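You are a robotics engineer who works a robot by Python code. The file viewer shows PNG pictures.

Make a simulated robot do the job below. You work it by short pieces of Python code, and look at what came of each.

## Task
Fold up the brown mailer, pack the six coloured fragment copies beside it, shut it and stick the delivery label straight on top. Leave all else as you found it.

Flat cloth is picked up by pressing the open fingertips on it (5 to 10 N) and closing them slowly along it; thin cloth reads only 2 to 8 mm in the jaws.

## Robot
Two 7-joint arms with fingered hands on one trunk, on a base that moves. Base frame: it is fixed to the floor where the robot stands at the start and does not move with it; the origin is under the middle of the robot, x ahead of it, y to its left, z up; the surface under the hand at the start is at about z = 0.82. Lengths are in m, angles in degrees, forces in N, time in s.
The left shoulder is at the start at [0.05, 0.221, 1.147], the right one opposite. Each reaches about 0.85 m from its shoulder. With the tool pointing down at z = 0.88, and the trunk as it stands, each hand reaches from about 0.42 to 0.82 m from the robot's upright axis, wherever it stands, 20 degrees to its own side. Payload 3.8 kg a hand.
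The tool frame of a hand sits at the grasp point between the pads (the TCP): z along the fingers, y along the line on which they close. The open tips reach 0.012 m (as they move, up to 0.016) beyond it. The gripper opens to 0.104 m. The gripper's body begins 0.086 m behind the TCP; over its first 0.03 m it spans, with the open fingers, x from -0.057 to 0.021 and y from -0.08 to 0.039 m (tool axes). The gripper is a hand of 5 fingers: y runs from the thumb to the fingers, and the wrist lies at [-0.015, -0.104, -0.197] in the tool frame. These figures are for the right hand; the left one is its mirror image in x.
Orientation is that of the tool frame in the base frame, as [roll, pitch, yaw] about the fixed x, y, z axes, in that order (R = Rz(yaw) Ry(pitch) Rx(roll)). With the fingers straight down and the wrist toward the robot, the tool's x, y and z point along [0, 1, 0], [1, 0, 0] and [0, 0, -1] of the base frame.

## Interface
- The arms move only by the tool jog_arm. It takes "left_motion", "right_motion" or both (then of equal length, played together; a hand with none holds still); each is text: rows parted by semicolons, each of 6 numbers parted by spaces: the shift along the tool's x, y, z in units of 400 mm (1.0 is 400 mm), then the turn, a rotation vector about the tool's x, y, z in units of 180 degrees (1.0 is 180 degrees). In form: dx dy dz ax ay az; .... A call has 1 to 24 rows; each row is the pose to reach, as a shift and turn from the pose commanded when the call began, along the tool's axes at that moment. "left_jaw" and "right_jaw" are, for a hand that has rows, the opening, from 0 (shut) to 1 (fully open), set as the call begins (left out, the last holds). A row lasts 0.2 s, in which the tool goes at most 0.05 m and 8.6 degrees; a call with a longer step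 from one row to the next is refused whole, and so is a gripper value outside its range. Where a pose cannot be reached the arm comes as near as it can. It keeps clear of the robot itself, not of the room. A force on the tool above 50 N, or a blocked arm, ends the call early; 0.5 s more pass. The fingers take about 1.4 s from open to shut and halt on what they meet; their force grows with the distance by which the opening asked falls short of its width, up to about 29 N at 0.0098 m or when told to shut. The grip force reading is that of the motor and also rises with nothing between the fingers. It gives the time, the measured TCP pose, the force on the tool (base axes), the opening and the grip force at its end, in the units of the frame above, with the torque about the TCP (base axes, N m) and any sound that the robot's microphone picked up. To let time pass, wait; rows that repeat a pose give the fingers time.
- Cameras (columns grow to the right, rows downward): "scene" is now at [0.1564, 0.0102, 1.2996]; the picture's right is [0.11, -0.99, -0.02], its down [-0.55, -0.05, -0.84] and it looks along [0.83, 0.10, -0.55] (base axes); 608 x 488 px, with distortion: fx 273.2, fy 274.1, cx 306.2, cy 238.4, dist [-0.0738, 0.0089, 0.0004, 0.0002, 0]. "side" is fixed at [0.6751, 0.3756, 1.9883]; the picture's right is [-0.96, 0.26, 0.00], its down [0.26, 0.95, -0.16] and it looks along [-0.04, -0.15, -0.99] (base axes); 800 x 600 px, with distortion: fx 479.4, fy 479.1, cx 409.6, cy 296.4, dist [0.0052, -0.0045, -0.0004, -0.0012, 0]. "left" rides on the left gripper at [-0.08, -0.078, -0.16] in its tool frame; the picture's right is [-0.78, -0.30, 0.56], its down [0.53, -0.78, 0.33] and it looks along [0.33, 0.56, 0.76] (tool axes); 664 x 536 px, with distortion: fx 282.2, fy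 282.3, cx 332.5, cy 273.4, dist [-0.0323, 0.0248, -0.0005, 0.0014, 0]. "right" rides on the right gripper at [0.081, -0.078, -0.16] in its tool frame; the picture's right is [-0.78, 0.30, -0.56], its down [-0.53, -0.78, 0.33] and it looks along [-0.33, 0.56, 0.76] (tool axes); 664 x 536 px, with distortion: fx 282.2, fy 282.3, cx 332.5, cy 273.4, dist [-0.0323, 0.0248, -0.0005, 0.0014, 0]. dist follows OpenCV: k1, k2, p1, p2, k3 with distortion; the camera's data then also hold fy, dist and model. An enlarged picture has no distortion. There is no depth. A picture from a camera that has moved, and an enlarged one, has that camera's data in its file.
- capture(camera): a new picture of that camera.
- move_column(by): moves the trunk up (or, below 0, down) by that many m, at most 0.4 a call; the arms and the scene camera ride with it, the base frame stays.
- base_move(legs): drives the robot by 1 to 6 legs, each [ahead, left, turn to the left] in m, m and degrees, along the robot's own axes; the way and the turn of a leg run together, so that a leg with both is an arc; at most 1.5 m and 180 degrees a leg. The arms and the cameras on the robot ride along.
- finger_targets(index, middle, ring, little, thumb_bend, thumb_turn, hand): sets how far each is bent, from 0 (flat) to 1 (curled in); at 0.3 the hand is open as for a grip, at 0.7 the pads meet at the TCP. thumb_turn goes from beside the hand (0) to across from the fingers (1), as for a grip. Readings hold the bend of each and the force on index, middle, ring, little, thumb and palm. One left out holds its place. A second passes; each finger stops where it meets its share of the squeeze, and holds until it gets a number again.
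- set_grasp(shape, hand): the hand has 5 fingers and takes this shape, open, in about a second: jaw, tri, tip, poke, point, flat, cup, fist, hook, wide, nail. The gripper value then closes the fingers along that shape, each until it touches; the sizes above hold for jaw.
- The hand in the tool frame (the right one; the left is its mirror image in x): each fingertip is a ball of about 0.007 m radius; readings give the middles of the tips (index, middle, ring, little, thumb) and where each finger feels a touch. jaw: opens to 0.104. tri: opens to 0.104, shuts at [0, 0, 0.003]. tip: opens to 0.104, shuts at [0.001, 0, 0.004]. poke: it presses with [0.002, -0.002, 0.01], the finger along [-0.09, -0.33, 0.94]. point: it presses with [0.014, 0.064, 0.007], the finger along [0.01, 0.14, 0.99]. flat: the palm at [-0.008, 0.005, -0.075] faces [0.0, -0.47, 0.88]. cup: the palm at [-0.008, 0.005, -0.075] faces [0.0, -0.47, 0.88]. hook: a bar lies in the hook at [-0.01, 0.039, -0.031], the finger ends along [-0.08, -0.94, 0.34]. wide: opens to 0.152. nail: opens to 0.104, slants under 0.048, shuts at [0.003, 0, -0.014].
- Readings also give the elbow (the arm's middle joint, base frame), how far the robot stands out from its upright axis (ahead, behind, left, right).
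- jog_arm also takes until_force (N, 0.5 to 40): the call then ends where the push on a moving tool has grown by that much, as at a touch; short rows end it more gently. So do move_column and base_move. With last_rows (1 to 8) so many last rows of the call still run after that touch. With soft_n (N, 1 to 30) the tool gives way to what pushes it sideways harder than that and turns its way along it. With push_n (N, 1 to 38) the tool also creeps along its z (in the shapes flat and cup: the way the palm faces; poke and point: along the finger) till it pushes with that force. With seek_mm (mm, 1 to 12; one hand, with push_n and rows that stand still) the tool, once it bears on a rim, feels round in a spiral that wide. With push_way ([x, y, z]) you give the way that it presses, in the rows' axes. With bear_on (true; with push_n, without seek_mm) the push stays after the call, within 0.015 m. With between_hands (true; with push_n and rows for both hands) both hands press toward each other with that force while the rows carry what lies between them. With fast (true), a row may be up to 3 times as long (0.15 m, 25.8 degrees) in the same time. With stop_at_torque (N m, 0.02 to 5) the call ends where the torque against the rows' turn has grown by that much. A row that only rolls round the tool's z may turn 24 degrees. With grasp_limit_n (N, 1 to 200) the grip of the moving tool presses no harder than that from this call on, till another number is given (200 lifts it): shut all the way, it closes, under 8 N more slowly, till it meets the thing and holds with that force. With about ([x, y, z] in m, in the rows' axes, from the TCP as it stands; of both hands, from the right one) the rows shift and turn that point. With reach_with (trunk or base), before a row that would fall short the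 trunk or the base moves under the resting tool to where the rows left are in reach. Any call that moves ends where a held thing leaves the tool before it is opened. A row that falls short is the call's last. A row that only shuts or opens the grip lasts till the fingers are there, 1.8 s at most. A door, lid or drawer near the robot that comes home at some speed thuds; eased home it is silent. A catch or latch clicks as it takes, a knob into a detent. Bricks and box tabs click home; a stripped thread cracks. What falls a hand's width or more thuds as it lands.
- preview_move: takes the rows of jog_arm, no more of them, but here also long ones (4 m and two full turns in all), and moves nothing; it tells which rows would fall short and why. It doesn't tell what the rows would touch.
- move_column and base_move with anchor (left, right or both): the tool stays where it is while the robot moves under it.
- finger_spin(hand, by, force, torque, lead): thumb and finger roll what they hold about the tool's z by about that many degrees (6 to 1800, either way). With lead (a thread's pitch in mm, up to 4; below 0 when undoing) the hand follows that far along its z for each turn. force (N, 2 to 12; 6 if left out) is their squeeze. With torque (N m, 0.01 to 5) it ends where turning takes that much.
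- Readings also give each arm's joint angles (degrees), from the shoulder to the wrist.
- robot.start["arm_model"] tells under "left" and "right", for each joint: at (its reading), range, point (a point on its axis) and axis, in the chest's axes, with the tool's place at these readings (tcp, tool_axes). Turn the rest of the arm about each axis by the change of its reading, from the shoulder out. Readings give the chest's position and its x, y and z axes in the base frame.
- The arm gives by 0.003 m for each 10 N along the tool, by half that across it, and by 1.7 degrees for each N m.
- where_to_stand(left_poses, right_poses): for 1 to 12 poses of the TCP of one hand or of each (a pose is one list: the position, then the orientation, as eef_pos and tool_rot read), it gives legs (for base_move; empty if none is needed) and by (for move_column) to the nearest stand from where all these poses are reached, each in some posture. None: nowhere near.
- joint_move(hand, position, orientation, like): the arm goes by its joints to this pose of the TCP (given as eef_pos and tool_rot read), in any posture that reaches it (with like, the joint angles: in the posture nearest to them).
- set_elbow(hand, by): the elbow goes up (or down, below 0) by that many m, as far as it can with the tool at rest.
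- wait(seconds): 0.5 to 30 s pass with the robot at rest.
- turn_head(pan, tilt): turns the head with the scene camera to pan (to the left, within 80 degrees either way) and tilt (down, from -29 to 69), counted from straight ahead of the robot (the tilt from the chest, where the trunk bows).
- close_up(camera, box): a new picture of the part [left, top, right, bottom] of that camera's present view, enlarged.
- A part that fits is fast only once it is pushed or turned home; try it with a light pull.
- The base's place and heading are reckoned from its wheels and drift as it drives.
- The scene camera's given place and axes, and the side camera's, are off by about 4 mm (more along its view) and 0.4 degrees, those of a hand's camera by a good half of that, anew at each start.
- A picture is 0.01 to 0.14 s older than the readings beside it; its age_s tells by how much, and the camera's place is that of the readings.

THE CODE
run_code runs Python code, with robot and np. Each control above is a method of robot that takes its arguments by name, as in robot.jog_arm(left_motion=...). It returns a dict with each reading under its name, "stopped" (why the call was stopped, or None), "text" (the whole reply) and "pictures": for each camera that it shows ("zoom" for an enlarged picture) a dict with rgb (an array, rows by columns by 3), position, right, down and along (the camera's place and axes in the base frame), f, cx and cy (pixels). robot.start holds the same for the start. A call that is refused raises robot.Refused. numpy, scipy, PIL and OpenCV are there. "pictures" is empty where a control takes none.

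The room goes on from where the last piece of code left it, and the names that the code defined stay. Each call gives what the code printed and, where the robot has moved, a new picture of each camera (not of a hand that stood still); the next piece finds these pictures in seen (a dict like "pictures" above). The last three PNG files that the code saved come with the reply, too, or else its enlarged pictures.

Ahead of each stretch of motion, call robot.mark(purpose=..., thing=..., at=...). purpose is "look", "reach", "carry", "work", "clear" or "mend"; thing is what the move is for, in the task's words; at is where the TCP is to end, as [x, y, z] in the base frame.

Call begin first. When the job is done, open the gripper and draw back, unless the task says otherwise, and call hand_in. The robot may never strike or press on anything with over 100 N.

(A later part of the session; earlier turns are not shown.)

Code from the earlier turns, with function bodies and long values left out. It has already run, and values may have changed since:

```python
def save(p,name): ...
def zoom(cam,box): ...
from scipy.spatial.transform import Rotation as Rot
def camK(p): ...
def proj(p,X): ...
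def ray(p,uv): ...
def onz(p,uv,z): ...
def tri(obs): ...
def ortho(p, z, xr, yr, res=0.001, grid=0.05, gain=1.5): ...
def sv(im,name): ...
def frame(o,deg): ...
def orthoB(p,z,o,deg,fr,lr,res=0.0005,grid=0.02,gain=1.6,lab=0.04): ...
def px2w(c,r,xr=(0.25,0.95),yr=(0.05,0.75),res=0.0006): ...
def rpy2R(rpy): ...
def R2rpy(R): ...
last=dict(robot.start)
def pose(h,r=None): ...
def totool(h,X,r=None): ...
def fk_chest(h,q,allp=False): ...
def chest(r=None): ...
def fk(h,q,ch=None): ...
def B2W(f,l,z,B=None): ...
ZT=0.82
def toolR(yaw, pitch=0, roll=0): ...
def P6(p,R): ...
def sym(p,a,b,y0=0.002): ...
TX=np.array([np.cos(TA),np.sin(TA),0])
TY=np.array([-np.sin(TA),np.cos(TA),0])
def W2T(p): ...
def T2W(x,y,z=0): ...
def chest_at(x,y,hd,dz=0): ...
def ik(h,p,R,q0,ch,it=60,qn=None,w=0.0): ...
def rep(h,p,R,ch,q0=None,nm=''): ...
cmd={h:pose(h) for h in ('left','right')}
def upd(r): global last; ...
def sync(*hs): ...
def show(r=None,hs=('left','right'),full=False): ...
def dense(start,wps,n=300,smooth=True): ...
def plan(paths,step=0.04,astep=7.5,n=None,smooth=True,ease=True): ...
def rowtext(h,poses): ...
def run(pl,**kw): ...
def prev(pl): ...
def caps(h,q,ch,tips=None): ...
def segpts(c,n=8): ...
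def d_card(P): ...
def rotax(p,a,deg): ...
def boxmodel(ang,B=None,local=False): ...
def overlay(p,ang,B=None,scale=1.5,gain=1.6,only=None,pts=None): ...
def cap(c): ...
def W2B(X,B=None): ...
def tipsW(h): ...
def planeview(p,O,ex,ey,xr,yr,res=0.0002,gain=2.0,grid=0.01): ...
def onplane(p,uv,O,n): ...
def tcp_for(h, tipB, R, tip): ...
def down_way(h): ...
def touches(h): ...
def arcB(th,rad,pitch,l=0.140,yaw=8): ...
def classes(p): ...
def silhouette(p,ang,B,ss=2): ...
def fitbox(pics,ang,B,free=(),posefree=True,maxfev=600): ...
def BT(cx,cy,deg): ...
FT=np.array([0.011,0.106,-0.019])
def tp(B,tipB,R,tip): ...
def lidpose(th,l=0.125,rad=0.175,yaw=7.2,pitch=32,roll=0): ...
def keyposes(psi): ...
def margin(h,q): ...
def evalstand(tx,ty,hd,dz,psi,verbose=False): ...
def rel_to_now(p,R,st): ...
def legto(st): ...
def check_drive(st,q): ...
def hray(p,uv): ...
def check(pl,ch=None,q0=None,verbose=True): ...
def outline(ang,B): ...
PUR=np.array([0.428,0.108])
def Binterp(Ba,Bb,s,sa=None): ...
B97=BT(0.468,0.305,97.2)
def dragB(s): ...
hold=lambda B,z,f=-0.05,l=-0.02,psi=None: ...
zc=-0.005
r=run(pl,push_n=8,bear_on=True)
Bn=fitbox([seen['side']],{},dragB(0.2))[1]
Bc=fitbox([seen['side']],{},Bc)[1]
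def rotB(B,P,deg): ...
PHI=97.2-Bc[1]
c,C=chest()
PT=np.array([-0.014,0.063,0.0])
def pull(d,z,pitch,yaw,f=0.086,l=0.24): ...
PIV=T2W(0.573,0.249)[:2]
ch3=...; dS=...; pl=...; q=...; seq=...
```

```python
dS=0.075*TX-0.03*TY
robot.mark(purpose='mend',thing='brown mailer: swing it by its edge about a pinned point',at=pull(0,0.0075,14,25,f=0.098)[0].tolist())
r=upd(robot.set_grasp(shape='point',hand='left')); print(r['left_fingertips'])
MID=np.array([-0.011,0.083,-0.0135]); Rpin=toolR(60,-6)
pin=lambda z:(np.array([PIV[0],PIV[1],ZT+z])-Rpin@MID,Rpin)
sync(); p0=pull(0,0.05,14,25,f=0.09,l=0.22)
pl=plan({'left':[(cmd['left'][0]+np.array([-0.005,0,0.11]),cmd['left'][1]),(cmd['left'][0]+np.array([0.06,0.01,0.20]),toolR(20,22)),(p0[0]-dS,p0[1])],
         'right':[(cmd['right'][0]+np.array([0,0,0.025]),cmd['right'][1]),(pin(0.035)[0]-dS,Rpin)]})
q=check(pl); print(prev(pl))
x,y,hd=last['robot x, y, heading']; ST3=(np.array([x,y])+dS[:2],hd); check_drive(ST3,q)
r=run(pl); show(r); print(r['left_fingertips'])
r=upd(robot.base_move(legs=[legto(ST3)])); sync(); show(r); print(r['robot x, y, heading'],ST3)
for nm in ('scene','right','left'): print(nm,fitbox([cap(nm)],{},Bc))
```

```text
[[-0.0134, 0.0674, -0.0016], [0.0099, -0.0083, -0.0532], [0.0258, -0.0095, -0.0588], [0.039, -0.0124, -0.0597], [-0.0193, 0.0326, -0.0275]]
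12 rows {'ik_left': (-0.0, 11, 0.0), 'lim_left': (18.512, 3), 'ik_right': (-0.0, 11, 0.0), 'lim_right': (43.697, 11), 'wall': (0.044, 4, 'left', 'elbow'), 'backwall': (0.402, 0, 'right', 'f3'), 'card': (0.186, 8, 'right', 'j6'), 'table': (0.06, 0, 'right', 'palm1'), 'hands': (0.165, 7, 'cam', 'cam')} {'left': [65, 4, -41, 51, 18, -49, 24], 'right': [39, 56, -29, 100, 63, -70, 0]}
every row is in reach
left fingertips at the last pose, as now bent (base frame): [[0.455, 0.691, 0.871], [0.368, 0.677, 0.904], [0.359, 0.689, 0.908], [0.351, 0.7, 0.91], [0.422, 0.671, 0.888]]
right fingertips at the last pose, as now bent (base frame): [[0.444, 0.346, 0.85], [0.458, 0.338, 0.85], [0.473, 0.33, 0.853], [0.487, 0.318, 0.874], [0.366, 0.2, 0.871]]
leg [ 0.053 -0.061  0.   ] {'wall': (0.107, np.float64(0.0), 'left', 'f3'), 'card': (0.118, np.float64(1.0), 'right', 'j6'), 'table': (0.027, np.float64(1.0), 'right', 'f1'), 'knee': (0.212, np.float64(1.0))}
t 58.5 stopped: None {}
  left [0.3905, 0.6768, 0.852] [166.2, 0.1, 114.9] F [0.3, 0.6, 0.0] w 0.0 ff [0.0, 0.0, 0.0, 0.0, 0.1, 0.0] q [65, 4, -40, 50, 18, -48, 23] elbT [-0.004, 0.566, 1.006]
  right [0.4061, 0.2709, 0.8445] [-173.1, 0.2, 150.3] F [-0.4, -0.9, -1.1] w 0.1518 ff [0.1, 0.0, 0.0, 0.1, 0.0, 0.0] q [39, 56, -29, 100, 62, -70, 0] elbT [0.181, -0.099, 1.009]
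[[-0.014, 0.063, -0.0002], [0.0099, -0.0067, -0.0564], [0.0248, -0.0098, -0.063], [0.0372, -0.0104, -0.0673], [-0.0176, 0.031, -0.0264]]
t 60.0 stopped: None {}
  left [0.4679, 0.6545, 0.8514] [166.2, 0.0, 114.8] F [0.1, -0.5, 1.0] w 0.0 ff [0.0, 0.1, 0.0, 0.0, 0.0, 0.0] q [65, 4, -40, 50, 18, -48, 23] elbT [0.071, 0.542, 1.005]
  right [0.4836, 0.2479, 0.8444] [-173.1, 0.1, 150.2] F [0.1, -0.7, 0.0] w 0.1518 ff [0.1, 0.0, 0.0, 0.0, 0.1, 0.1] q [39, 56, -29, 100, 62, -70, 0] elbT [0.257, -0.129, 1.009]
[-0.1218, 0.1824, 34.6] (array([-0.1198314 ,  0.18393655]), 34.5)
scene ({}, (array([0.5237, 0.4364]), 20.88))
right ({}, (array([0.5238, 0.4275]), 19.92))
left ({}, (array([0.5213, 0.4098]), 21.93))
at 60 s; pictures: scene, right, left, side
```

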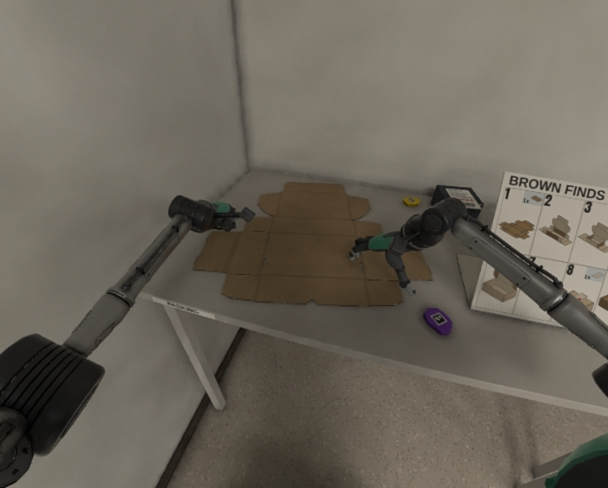

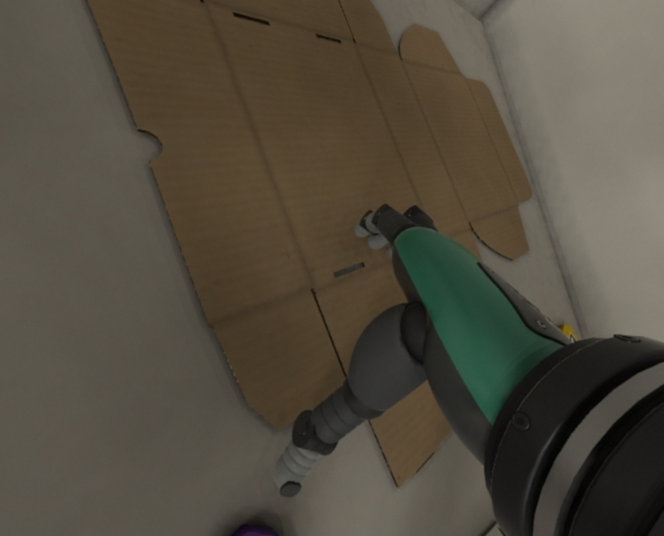

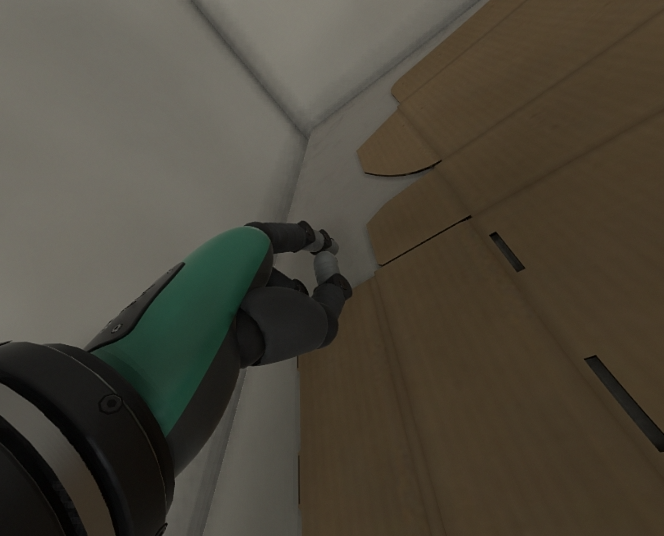

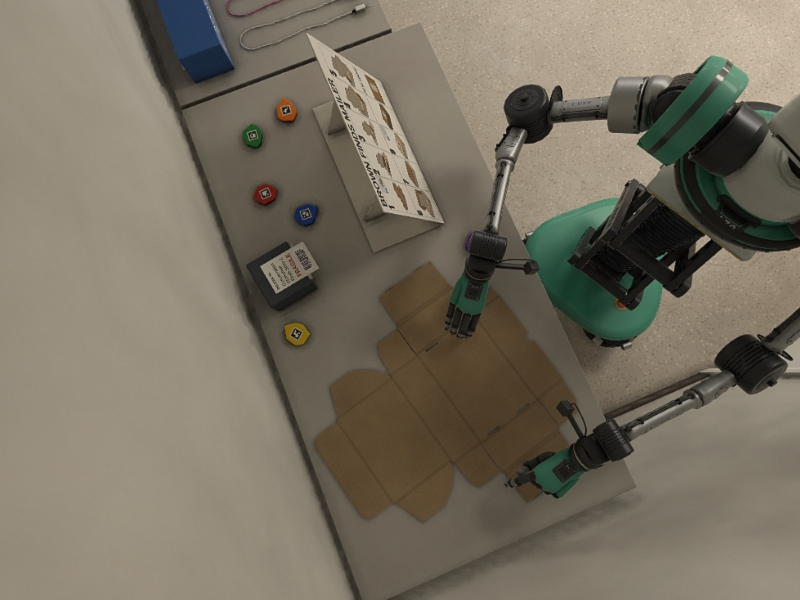

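```python
Bc=(np.array([0.524,0.4275]),20.5)
pl=plan({'left':[pull(0,0.035,14,25,f=0.097,l=0.236),pull(0,0.012,14,25,f=0.098,l=0.24)],'right':[pin(0.014)]},step=0.015); check(pl)
r=run(pl); sync()
robot.mark(purpose='work',thing='brown mailer: pin the pivot',at=pin(0.009)[0].tolist())
r=run({'right':[pin(0.010)]+[pin(0.008)]*3},push_n=8,push_way=down_way('right'),bear_on=True); show(r,('right',)); print(r.get('right_touch'))
robot.mark(purpose='work',thing='brown mailer: turn it out over the table edge',at=pull(PHI,0,30,-15)[0].tolist())
seq=[pull(0,0.009,14,25,f=0.097),pull(0,0.0075,14,25,f=0.094),pull(0,0.007,14,25,f=0.089)]+[pull(d,0.007,14,25+d*0.05) for d in (0.7,2,4,6.5,9.5,13,16.5,20,23.5,27,30.5,34,37,39,40)]
check({'left':seq})
r=run({'left':seq},push_n=2,push_way=down_way('left')); show(r); print(r.get('left_touch'))
print(rotB(Bc,PIV,40),fitbox([seen['side']],{},rotB(Bc,PIV,38))[1])
```

```text
4 rows {'ik_left': (-0.0, 3, 0.0), 'lim_left': (25.542, 3), 'ik_right': (-0.0, 3, 0.0), 'lim_right': (43.77, 0), 'wall': (0.092, 3, 'left', 'f3'), 'backwall': (0.387, 1, 'left', 'f0'), 'card': (0.11, 3, 'right', 'j6'), 'table': (0.056, 3, 'left', 'palm1'), 'hands': (0.241, 0, 'cam', 'palm1')} {'left': [66, 3, -40, 40, 19, -40, 20], 'right': [37, 55, -30, 99, 61, -68, -1]}
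t 63.0 stopped: None {}
  right [0.4866, 0.2538, 0.8222] [-175.8, 0.1, 149.9] F [-1.3, -2.6, 8.5] w 0.152 ff [0.0, 7.7, 0.1, 0.0, 0.1, 0.0] q [36, 55, -29, 99, 61, -65, -1] elbT [0.249, -0.13, 1.0]
[None, [-0.0086, 0.0884, -0.0064], None, None, None]
18 rows {'ik_left': (-0.0, 17, 0.0), 'lim_left': (24.199, 0), 'wall': (0.08, 14, 'left', 'elbow'), 'backwall': (0.389, 0, 'left', 'f0'), 'card': (0.107, 0, 'right', 'j6'), 'table': (0.051, 2, 'left', 'palm1'), 'hands': (0.243, 1, 'cam', 'f0')} {'left': [21, 34, -36, 120, 5, -66, 41]}
t 67.2 stopped: None {}
  left [0.2299, 0.5693, 0.8093] [165.3, 0.2, 117.3] F [0.3, 1.2, 3.5] w 0.0961 ff [3.8, 0.0, 0.1, 0.1, 0.1, 0.1] q [19, 33, -34, 120, 3, -66, 40] elbT [-0.159, 0.581, 0.901]
  right [0.4868, 0.2537, 0.8234] [-175.9, 0.1, 149.8] F [-0.9, -1.2, 8.3] w 0.1515 ff [0.0, 8.1, 0.1, 0.0, 0.0, 0.1] q [36, 55, -29, 99, 61, -65, -1] elbT [0.249, -0.13, 1.0]
[[-0.0151, 0.0592, 0.0038], None, None, None, None]
(array([0.4572682 , 0.39354911]), 60.5) (array([0.5234, 0.4278]), 20.81)
at 67 s; pictures: scene, right, left, side
```

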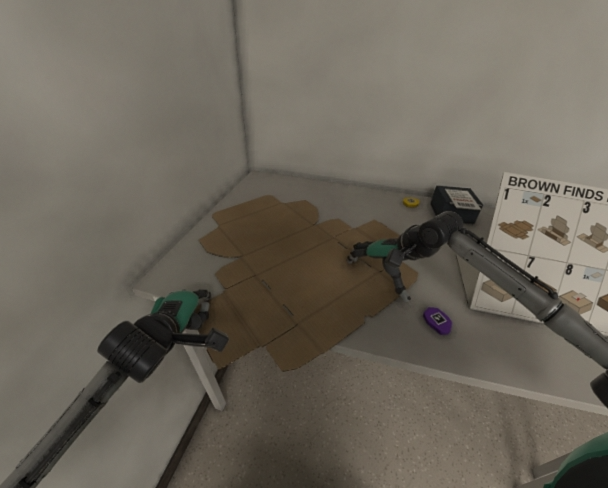

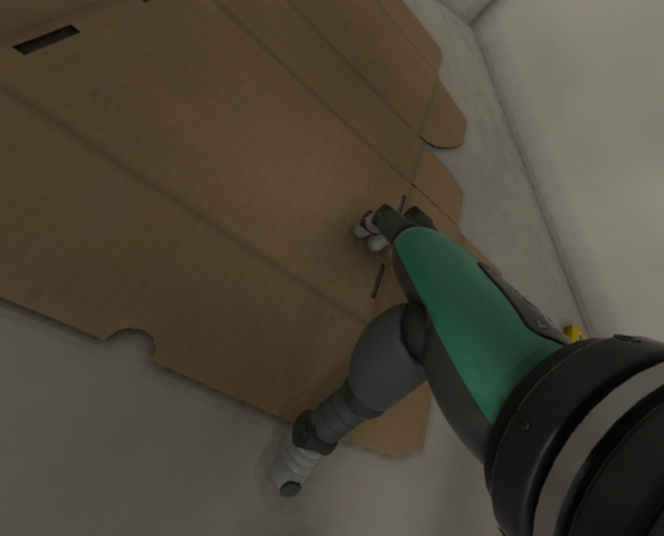

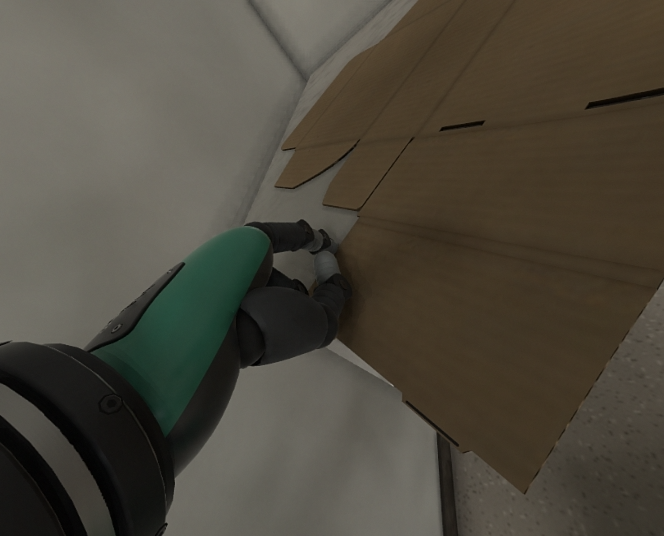

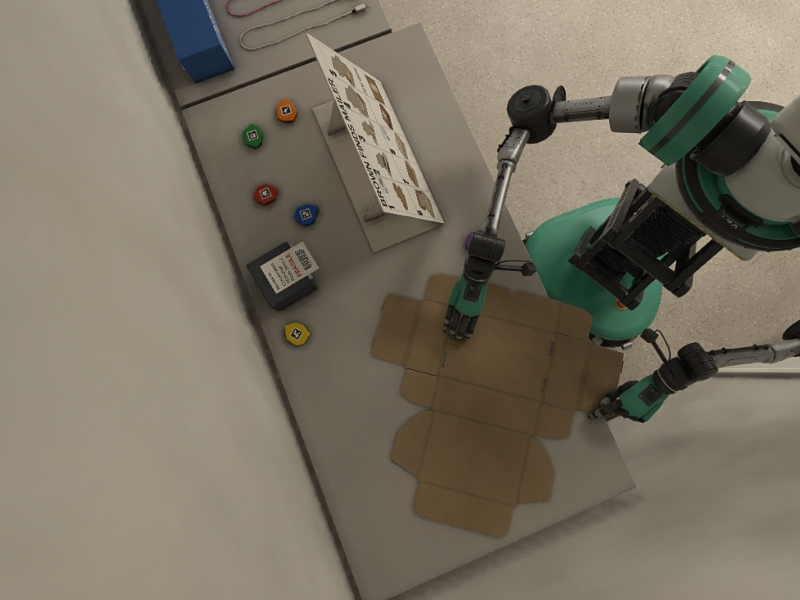

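```python
Bn=fitbox([seen['side']],{},rotB(Bc,PIV,38))[1]; print(rotB(Bc,PIV,40),Bn,fitbox([seen['scene']],{},Bn)[1],fitbox([seen['right'],seen['left']],{},Bn)[1])
print('tip in box',np.round(W2B(tipsW('left')[[0,4]],Bn),4),'pin in box',np.round(W2B(tipsW('right')[1],Bn),4),np.round(W2T(tipsW('right')[1]),4), np.round(W2T(tipsW('left')[0]),4))
P2=tipsW('right')[1][:2]
for d in np.linspace(0,97.2-Bn[1],5):
    Bq=rotB(Bn,P2,d); O=outline({},Bq); T=W2T(O)
    print(round(d),'centre',np.round(W2T(np.r_[Bq[0],0]),3),'wall',round(0.755-T[:,1].max(),3),'minTx',round(T[:,0].min(),3),'purple',round(np.linalg.norm(O[:,:2]-PUR,axis=1).min()-0.035,3))
sv(overlay(seen['left'],{},Bn),'a.png')
```

```text
(array([0.4572682 , 0.39354911]), 60.5) (array([0.4597, 0.3898]), 60.26) (array([0.4616, 0.3963]), 60.6) (array([0.4586, 0.3893]), 60.86)
tip in box [[0.0842 0.2443 0.0046]
 [0.0519 0.2612 0.0228]] pin in box [-0.022  -0.1027  0.0107] [0.5738 0.2498 0.8307] [0.3603 0.5432 0.8246]
0 centre [0.505 0.329 0.   ] wall 0.042 minTx 0.222 purple 0.06
9 centre [0.493 0.317 0.   ] wall 0.034 minTx 0.196 purple 0.059
18 centre [0.483 0.303 0.   ] wall 0.038 minTx 0.179 purple 0.051
28 centre [0.476 0.288 0.   ] wall 0.052 minTx 0.172 purple 0.038
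37 centre [0.471 0.272 0.   ] wall 0.078 minTx 0.173 purple 0.019
at 67 s; pictures: a.png
```

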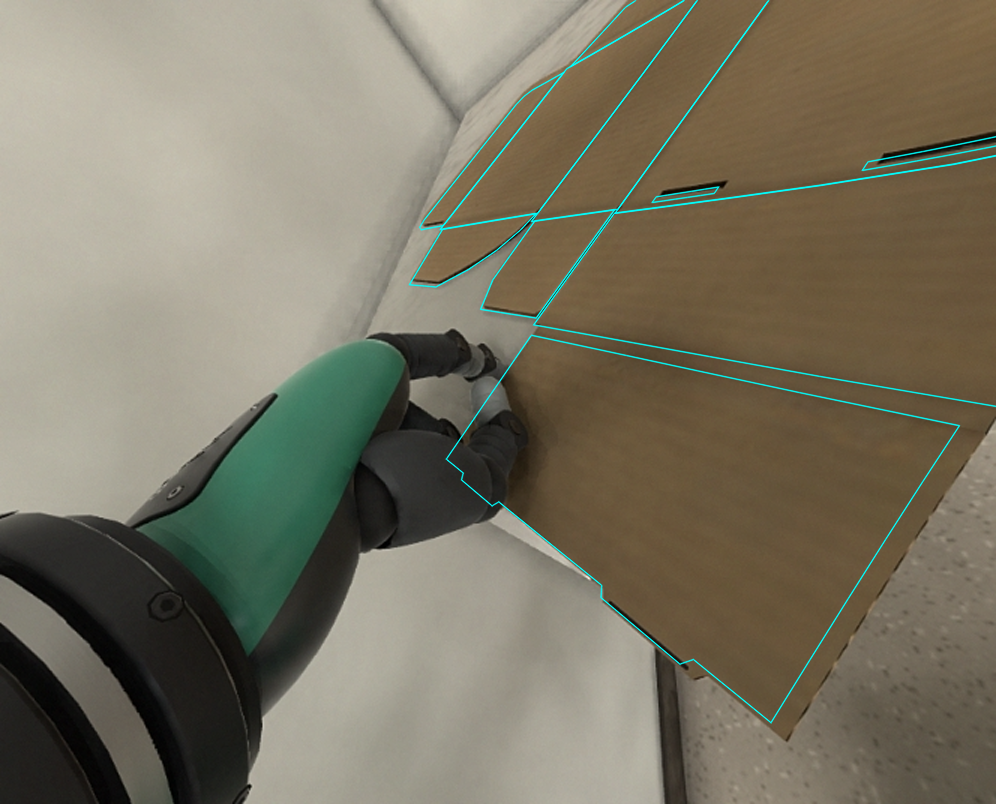

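```python
sync('left'); t0=W2B(cmd['left'][0]+cmd['left'][1]@PT,Bn); print(t0)
def pull2(d,dz,pitch,yaw,df=0.0): return tp(rotB(Bn,P2,d),(t0[0]+df,t0[1]-0.012*d/37,t0[2]+dz),toolR(yaw,pitch),PT)
D=97.2-Bn[1]
seq=[pull2(1.2,0,14,27),pull2(3.5,0,14,26),pull2(6.5,0,14,24),pull2(9.5,-0.001,14,21),pull2(12.5,-0.003,14,17,0.001),pull2(16,-0.0045,14,13,0.002),pull2(19.5,-0.005,14,8,0.002),pull2(23,-0.005,15,3,0.002),
     pull2(26.5,-0.005,17,-3,0.003),pull2(30,-0.005,21,-8,0.003),pull2(33,-0.005,25,-12,0.003),pull2(35.5,-0.005,29,-14,0.003),pull2(D,-0.005,31,-15,0.003)]
check({'left':seq}); print(prev({'left':seq}))
r=run({'left':seq}); show(r); print(r.get('left_touch'))
B1=fitbox([cap('side')],{},rotB(Bn,P2,D))[1]; print(B1,np.round(W2T(np.r_[B1[0],0]),3))
```

```text
[0.08540512 0.24372238 0.00533552]
13 rows {'ik_left': (-0.0, 12, 0.0), 'lim_left': (8.056, 8), 'wall': (0.046, 10, 'left', 'elbow'), 'backwall': (0.402, 0, 'right', 'f3'), 'card': (0.107, 0, 'right', 'j6'), 'table': (0.059, 0, 'left', 'palm1'), 'hands': (0.245, 0, 'cam', 'cam')} {'left': [-1, 55, -40, 132, 12, -17, 20]}
every row is in reach
left fingertips at the last pose, as now bent (base frame): [[0.192, 0.388, 0.818], [0.113, 0.434, 0.832], [0.112, 0.45, 0.835], [0.113, 0.462, 0.839], [0.152, 0.395, 0.825]]
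t 71.1 stopped: None {}
  left [0.1441, 0.4152, 0.7868] [149.5, 0.1, 75.1] F [0.1, -0.6, -0.7] w 0.0 ff [0.0, 0.0, 0.0, 0.1, 0.0, 0.0] q [-2, 55, -39, 132, 14, -18, 19] elbT [-0.267, 0.618, 0.964]
  right [0.4879, 0.2531, 0.8228] [-175.9, 0.1, 149.5] F [1.0, -1.3, 7.8] w 0.152 ff [0.0, 7.7, 0.0, 0.1, 0.0, 0.0] q [36, 55, -29, 99, 60, -65, -1] elbT [0.249, -0.13, 1.0]
None
(array([0.4383, 0.3241]), 95.98) [0.475 0.267 0.   ]
at 71 s; pictures: scene, left, side
```

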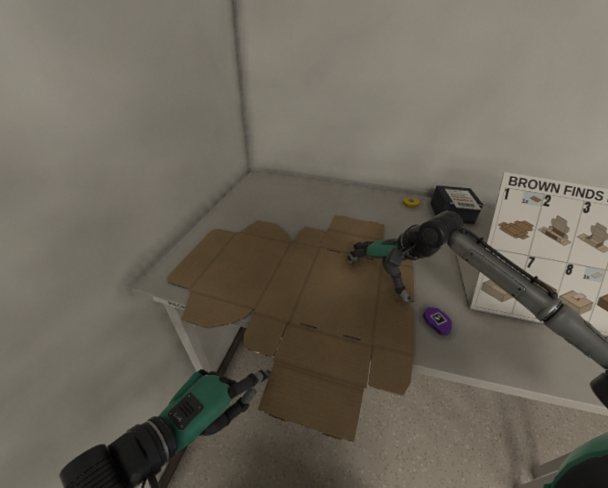

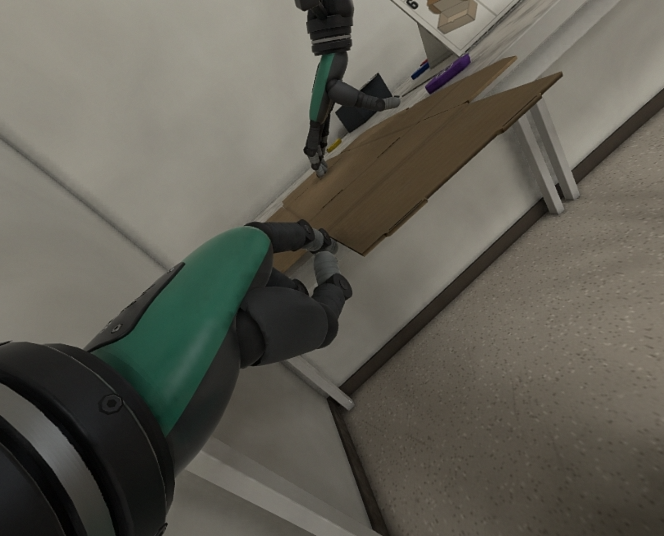

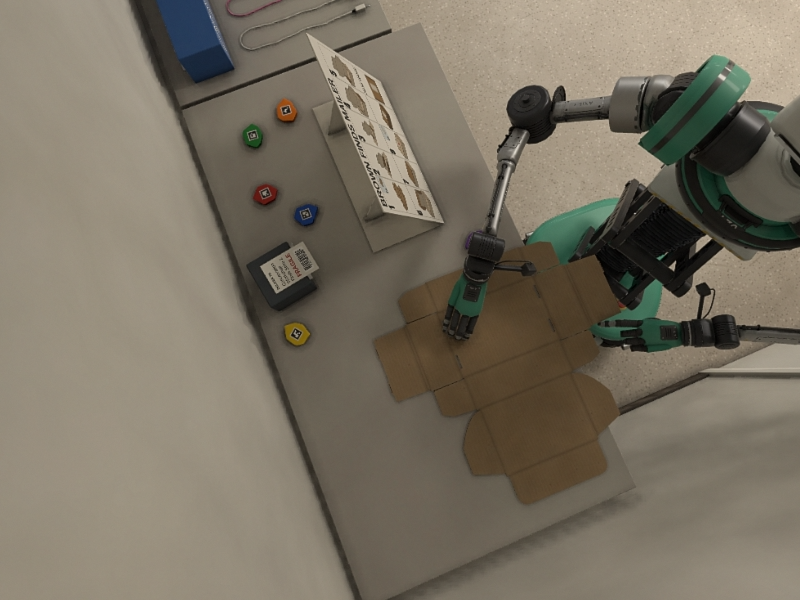

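```python
print(fitbox([seen['scene']],{},B1)[1],fitbox([cap('right')],{},B1)[1], fitbox([seen['left']],{},B1,free=('oL',),posefree=False))
B1=(np.array([0.4385,0.3235]),96.0)
def lidp(th,l,rad=0.172,rollf=1.0,up=0.0):
    # middle fingertip just behind the lid plane; hand rolls with the lid
    t=np.radians(th); off=0.0095
    f=0.0845+rad*np.cos(t)+off*np.sin(t); z=0.0011+rad*np.sin(t)-off*np.cos(t)
    return tp(B1,(f,l,z),toolR(B1[1]-90,33+up,th*rollf),FT)
sync()
pre=tp(B1,(0.2565,0.172,-0.035),toolR(6,33),FT)
Rh=toolR(60,0); holdL=lambda z:(T2W(0.455,0.20,ZT+z),Rh)
pl=plan({'left':[(cmd['left'][0]+0.025*TY+np.array([0,0,-0.02]),cmd['left'][1]),pre],'right':[(cmd['right'][0]+np.array([0,0,0.016]),cmd['right'][1]),holdL(0.012)]},step=0.025); q=check(pl)
seq=[lidp(0,0.166),lidp(4,0.165),lidp(8,0.162),lidp(12,0.15),lidp(17,0.135),lidp(23,0.125)]+[lidp(t,0.12,up=2) for t in range(30,121,7)]
q2=check({'left':seq},q0=q)
for i in (0,8,12,18): rep('left',*seq[i],chest(),q['left'])
```

```text
(array([0.4403, 0.3342]), 96.23) (array([0.4337, 0.3268]), 95.28) ({'oL': -1.1}, (array([0.4383, 0.3241]), 95.98))
8 rows {'ik_left': (-0.0, 7, 0.0), 'lim_left': (13.825, 0), 'ik_right': (-0.0, 7, 0.0), 'lim_right': (29.313, 7), 'wall': (0.048, 1, 'left', 'elbow'), 'backwall': (0.4, 0, 'right', 'f3'), 'card': (0.108, 0, 'right', 'j6'), 'table': (0.065, 0, 'right', 'palm1'), 'hands': (0.278, 0, 'f0', 'cam')} {'left': [-11, 38, -23, 112, 6, -9, 20], 'right': [25, 62, -25, 115, 57, -59, 10]}
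19 rows {'ik_left': (-0.0, 18, 0.0), 'lim_left': (7.501, 12), 'wall': (0.114, 0, 'left', 'elbow'), 'backwall': (0.463, 18, 'right', 'f3'), 'card': (0.154, 18, 'right', 'j6'), 'table': (0.078, 5, 'left', 'palm1'), 'hands': (0.091, 18, 'f3', 'cam')} {'left': [18, 17, -69, 128, -69, -63, -47]}
 left err 0.000 0.0 [-10, 40, -22, 116, 7, -13, 21] elbowT [-0.28  0.56  0.92] wristT [0.04 0.54 0.85]
 left err 0.000 0.0 [0, 32, -27, 131, -18, -38, -4] elbowT [-0.23  0.54  0.89] wristT [0.09 0.47 0.95]
 left err 0.000 0.0 [4, 24, -39, 136, -38, -50, -25] elbowT [-0.2   0.51  0.87] wristT [0.08 0.4  0.99]
 left err 0.000 0.0 [-5, 5, -54, 128, -78, -41, -55] elbowT [-0.2   0.4   0.86] wristT [0.08 0.27 0.98]
at 71 s; pictures: none, as the robot has not moved
```

```python
robot.mark(purpose='reach',thing='brown mailer: back wall and lid',at=pre[0].tolist())
r=run(pl); sync()
r=upd(robot.set_grasp(shape='flat',hand='left'))
robot.mark(purpose='work',thing='brown mailer: hold the floor down',at=holdL(-0.005)[0].tolist())
sync('right')
r=run({'right':[holdL(0.003),holdL(-0.003)]+[holdL(-0.005)]*3},push_n=10,bear_on=True); show(r); print(np.round(W2B(tipsW('right'),B1),4)); print(np.round(W2B(tipsW('left'),B1),4), np.round(W2T(tipsW('left')[1]),4))
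```

```text
t 75.7 stopped: None {}
  left [0.1633, 0.5407, 0.7093] [146.9, 0.2, 95.7] F [0.1, -0.6, -0.3] w 0.0 ff [0.0, 0.0, 0.0, 0.0, 0.0, 0.0] q [-10, 38, -23, 112, 7, -8, 19] elbT [-0.277, 0.549, 0.913]
  right [0.4284, 0.2547, 0.8141] [179.2, 0.0, 149.9] F [0.1, -0.2, 13.2] w 0.152 ff [0.2, 6.8, 0.0, 0.1, 5.4, 0.1] q [23, 61, -26, 114, 55, -56, 9] elbT [0.222, -0.171, 1.006]
[[ 0.0025 -0.0253  0.0102]
 [-0.0052 -0.0412  0.0102]
 [-0.0164 -0.0546  0.0121]
 [-0.0326 -0.065   0.0322]
 [-0.1357  0.0666  0.0077]]
[[ 0.2332  0.1849 -0.0372]
 [ 0.2555  0.1725 -0.0367]
 [ 0.2772  0.1813 -0.0369]
 [ 0.2999  0.2069 -0.0391]
 [ 0.2041  0.23   -0.0404]] [0.3084 0.5251 0.7833]
at 76 s; pictures: scene, right, left, side
```

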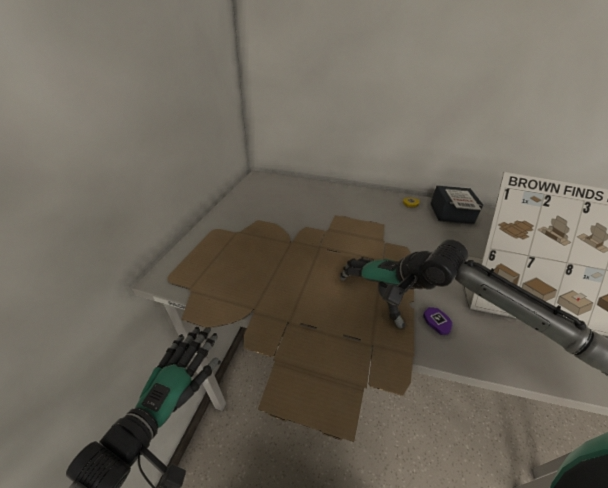

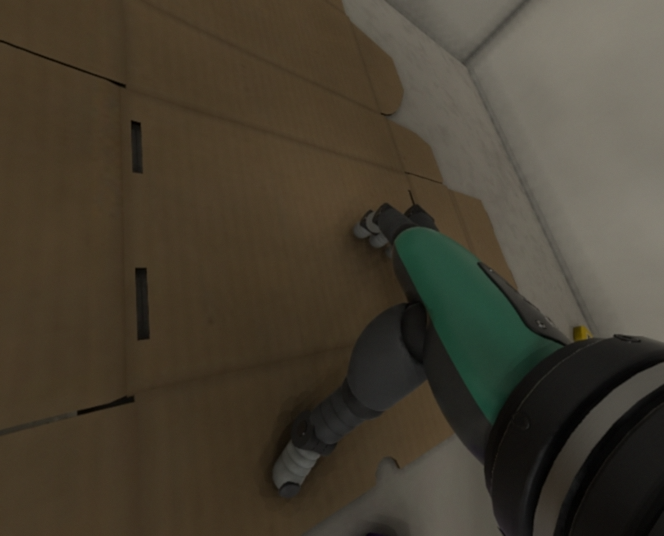

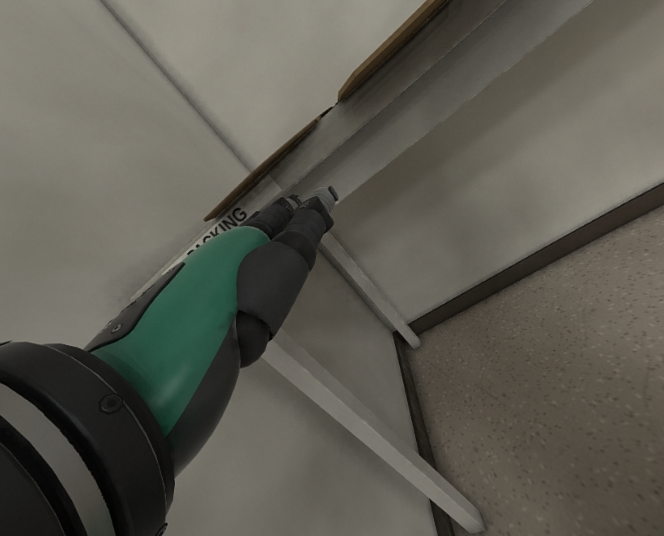

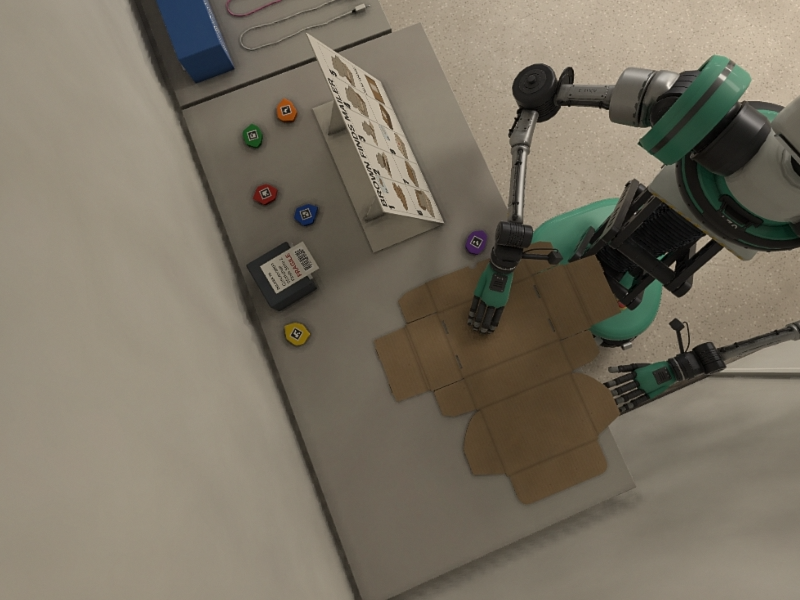

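```python
sync('left')
seq=[lidp(-5,0.168,up=2),lidp(-1,0.167,up=4),lidp(3,0.166,up=5),lidp(7,0.165,up=6),lidp(11,0.156,up=6),lidp(15,0.143,up=6),lidp(20,0.130,up=6),lidp(26,0.12,up=6),lidp(32,0.116,up=6),lidp(38,0.115,up=6),lidp(43,0.115,up=6),lidp(45,0.115,up=6)]
check({'left':seq})
robot.mark(purpose='work',thing='brown mailer: raise the back wall with the lid',at=lidp(110,0.115,up=6)[0].tolist())
r=run({'left':seq}); show(r); print(r.get('left_touch'))
ps=[cap('side'),cap('scene')]
A,_=fitbox(ps,dict(Bk=42),B1,free=('Bk','lid','dL','tuck'),posefree=False); print(A)
sv(overlay(ps[1],A,B1),'a.png')
```

```text
12 rows {'ik_left': (-0.0, 11, 0.0), 'lim_left': (16.073, 11), 'wall': (0.119, 0, 'left', 'elbow'), 'backwall': (0.461, 0, 'right', 'f3'), 'card': (0.145, 0, 'right', 'j6'), 'table': (0.071, 7, 'left', 'palm1'), 'hands': (0.244, 11, 'f0', 'f0')} {'left': [1, 33, -27, 128, -18, -32, -3]}
t 78.7 stopped: None {}
  left [0.2279, 0.5653, 0.8709] [140.7, -45.0, 96.6] F [-1.4, 2.0, -0.3] w 0.0 ff [0.0, 2.1, 0.1, 0.0, 0.0, 0.1] q [1, 33, -27, 128, -19, -32, -1] elbT [-0.229, 0.548, 0.896]
  right [0.4281, 0.2569, 0.8156] [179.2, 0.0, 149.8] F [1.2, 0.7, 10.7] w 0.1518 ff [0.0, 6.6, 0.0, 0.0, 3.7, 0.1] q [23, 61, -26, 114, 56, -56, 9] elbT [0.222, -0.171, 1.006]
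[None, [0.0099, 0.0985, -0.0385], None, None, None]
{'Bk': 39.4, 'lid': 8.3, 'dL': 7.4, 'tuck': 3.7}
at 79 s; pictures: scene, left, side, a.png
```

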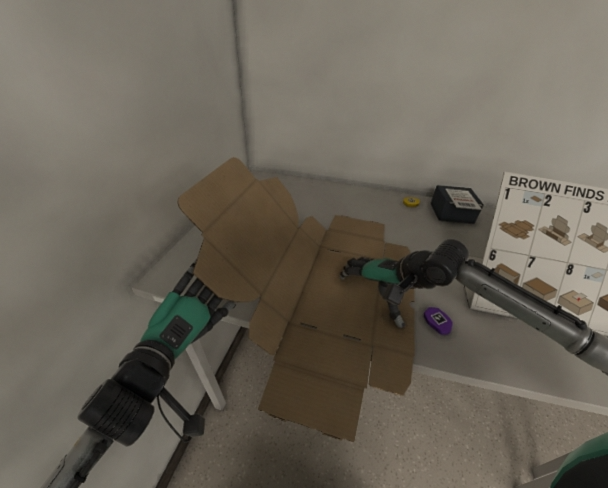

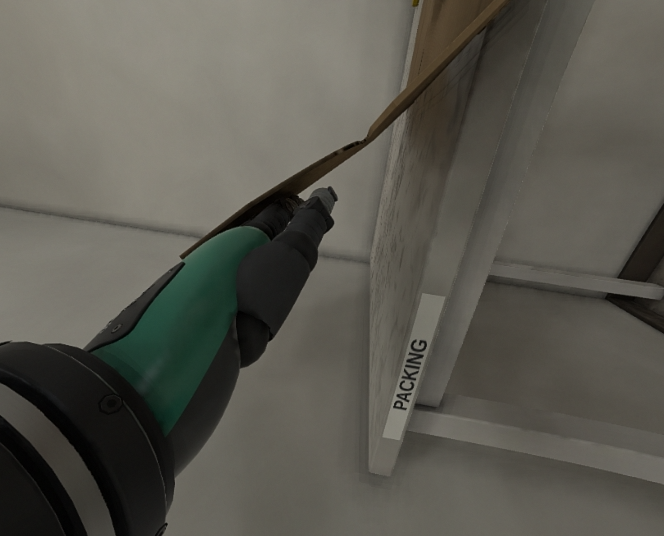

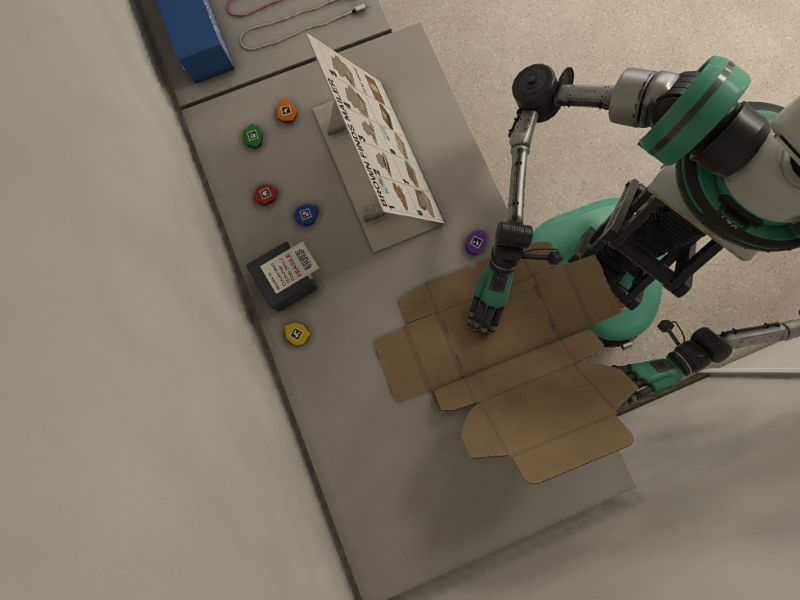

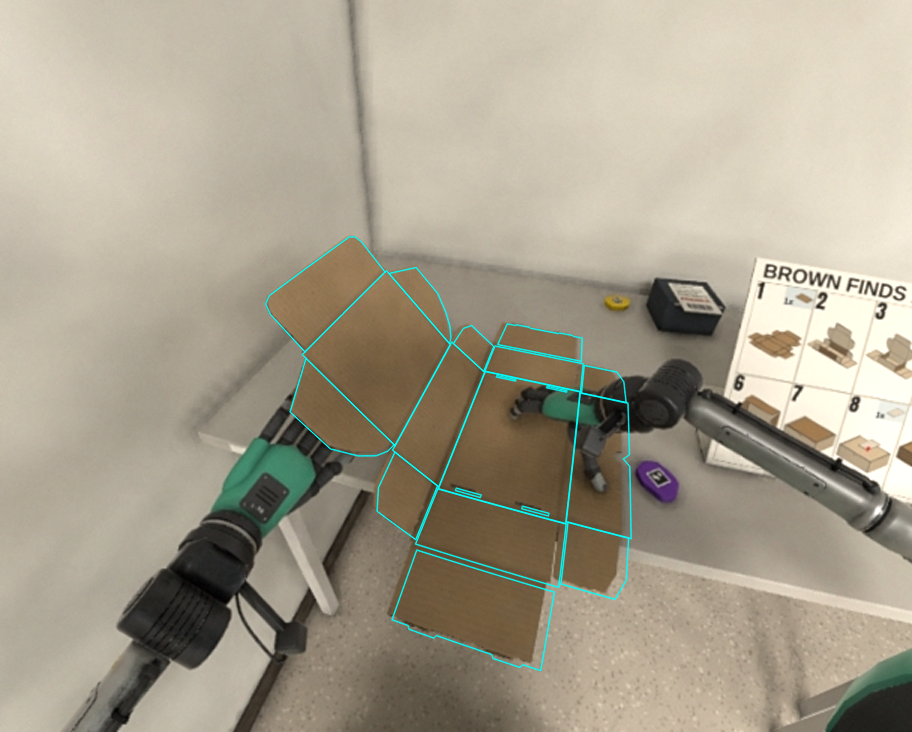

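```python
seq=[lidp(t,0.112,rad=rd,up=6) for t,rd in zip([48,54,61,68,75,82,89,96,102,107,110,110,110],[0.171,0.169,0.166,0.163,0.16,0.158]+[0.156]*7)]
check({'left':seq})
r=run({'left':seq}); show(r); print(r.get('left_touch'),r.get('left_mean force'))
ps=[cap('side'),cap('scene')]
A,_=fitbox(ps,dict(Bk=104,lid=10),B1,free=('Bk','lid','dL','tuck'),posefree=False); print(A)
sv(overlay(ps[1],A,B1),'a.png'); sv(overlay(cap('left'),A,B1),'b.png')
```

```text
13 rows {'ik_left': (-0.0, 12, 0.0), 'lim_left': (10.006, 5), 'wall': (0.119, 0, 'left', 'elbow'), 'backwall': (0.46, 0, 'right', 'f3'), 'card': (0.145, 0, 'right', 'j6'), 'table': (0.102, 0, 'left', 'palm1'), 'hands': (0.084, 10, 'f3', 'cam')} {'left': [15, 20, -61, 129, -62, -55, -45]}
t 81.5 stopped: None {}
  left [0.2474, 0.4257, 0.9886] [-38.9, -70.0, -83.9] F [0.7, 1.2, 0.7] w 0.0 ff [0.0, 1.3, 0.0, 0.0, 0.0, 0.0] q [15, 20, -61, 129, -62, -55, -46] elbT [-0.148, 0.503, 0.863]
  right [0.428, 0.2571, 0.8158] [178.9, 0.0, 149.9] F [1.5, 0.9, 9.7] w 0.1518 ff [0.1, 6.9, 0.1, 0.0, 3.3, 0.0] q [23, 62, -26, 114, 56, -55, 9] elbT [0.222, -0.171, 1.006]
[None, [0.0094, 0.0793, -0.0572], None, None, None] [-0.33, 1.22, -0.16]
{'Bk': 103.2, 'lid': 10.2, 'dL': 1.3, 'tuck': 1.5}
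at 82 s; pictures: scene, left, side, a.png, b.png
```

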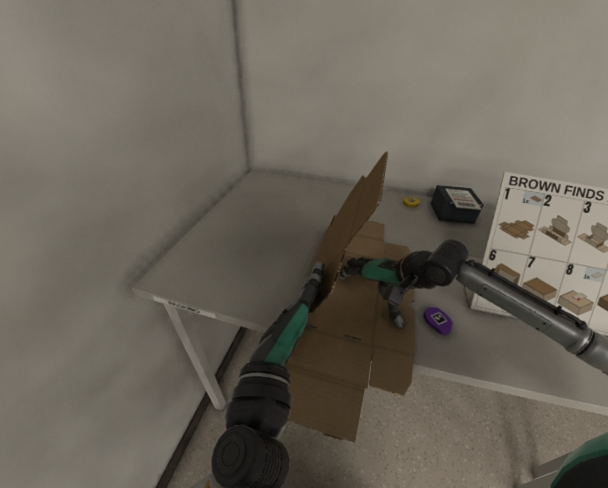

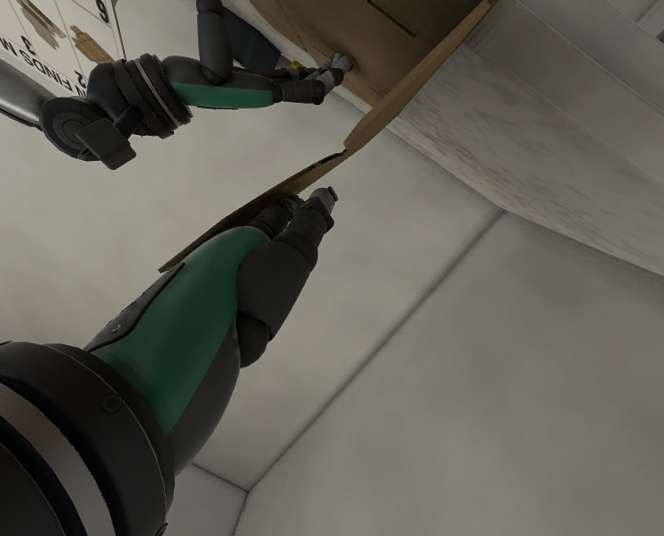

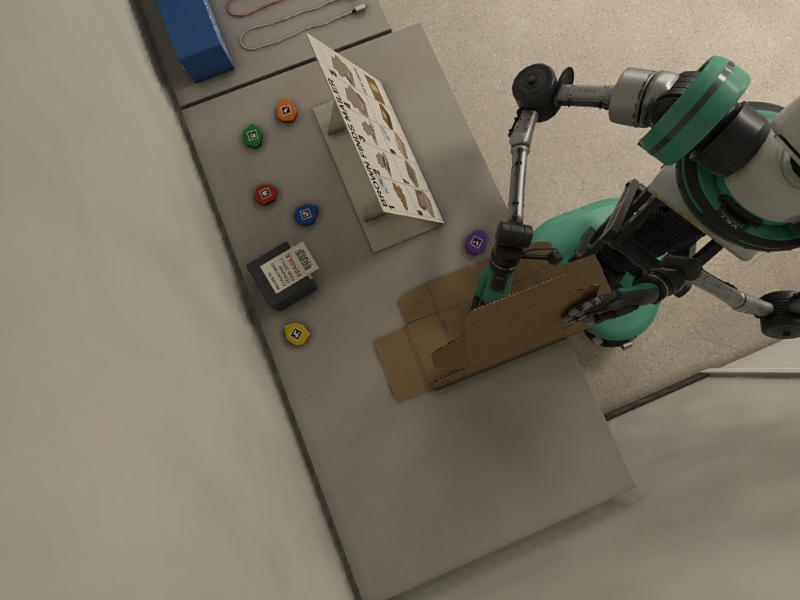

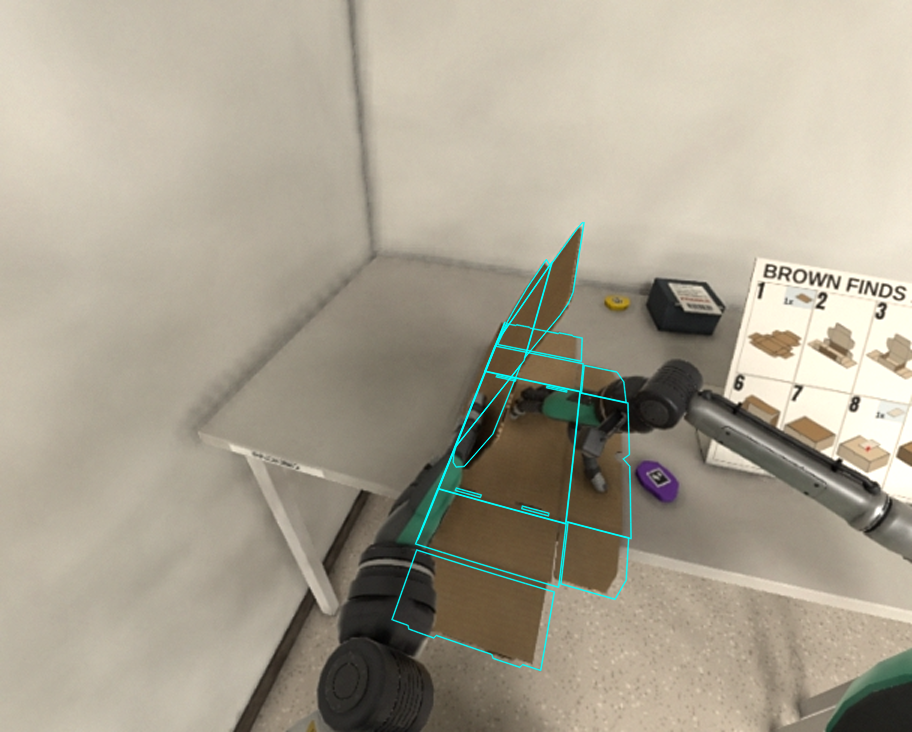

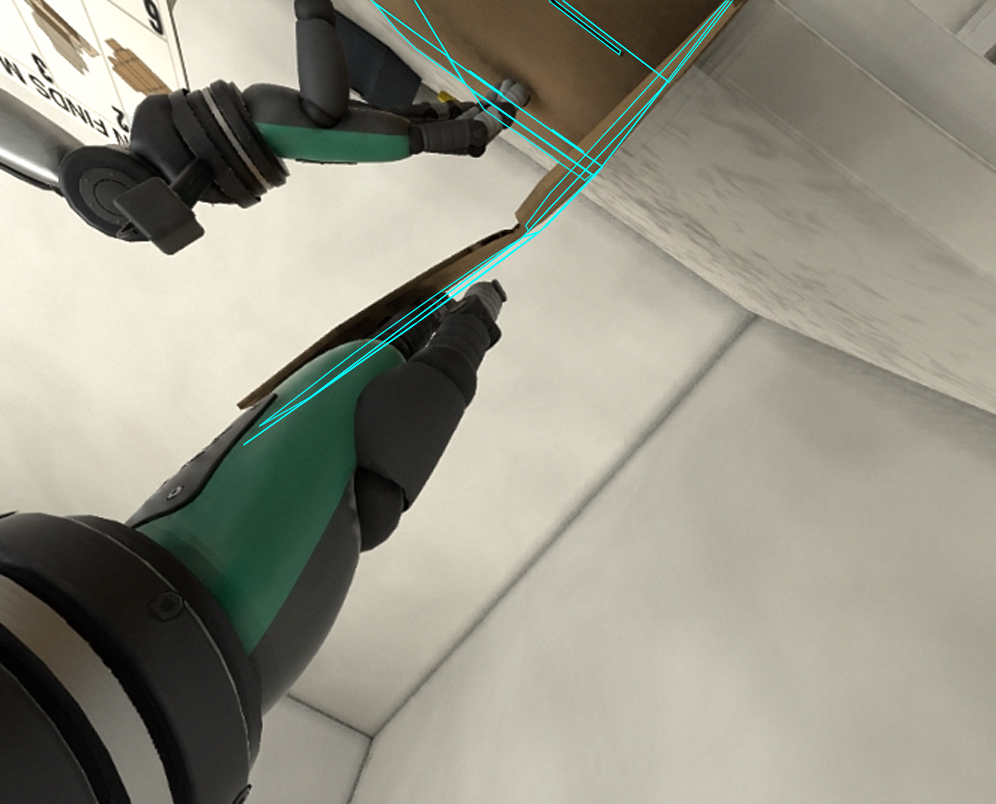

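```python
robot.mark(purpose='clear',thing='brown mailer: back wall and lid',at=lidp(84,0.215,rad=0.165,up=6)[0].tolist())
seq=[lidp(t,l,rad=rd,up=6) for t,l,rd in [(108,0.113,0.156),(103,0.116,0.157),(97,0.125,0.158),(91,0.145,0.16),(87,0.175,0.163),(85,0.2,0.165),(84,0.212,0.165)]]
check({'left':seq})
r=run({'left':seq}); show(r)
ps=[cap('side'),cap('scene')]
A,_=fitbox(ps,dict(Bk=88,lid=2),B1,free=('Bk','lid'),posefree=False); print(A)
pl_=cap('left'); print(fitbox([pl_],A,B1,free=('Bk','lid'),posefree=False)[0])
sv(overlay(ps[1],A,B1),'a.png'); sv(overlay(pl_,A,B1),'b.png')
```

```text
7 rows {'ik_left': (-0.023, 6, 2.7), 'lim_left': (0.0, 4), 'wall': (0.11, 6, 'left', 'elbow'), 'backwall': (0.46, 6, 'right', 'f3'), 'card': (0.145, 6, 'right', 'j6'), 'table': (0.139, 0, 'left', 'palm1'), 'hands': (0.092, 0, 'f3', 'cam')} {'left': [-2, 41, -51, 144, -65, -52, -12]}
t 83.2 stopped: None {}
  left [0.1796, 0.4807, 0.9668] [135.4, -87.1, 101.8] F [-0.6, 0.1, -0.8] w 0.0 ff [0.2, 0.0, 0.4, 0.1, 0.0, 0.0] q [2, 35, -49, 144, -54, -52, -25] elbT [-0.23, 0.544, 0.893]
  right [0.4278, 0.2568, 0.8161] [178.9, 0.1, 150.0] F [1.2, -0.1, 11.0] w 0.1515 ff [0.0, 7.3, 0.0, 0.0, 3.2, 0.0] q [22, 62, -26, 114, 55, -55, 9] elbT [0.222, -0.171, 1.006]
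{'Bk': 76.0, 'lid': 12.0}
{'Bk': 82.6, 'lid': 5.9}
at 83 s; pictures: scene, left, side, a.png, b.png
```

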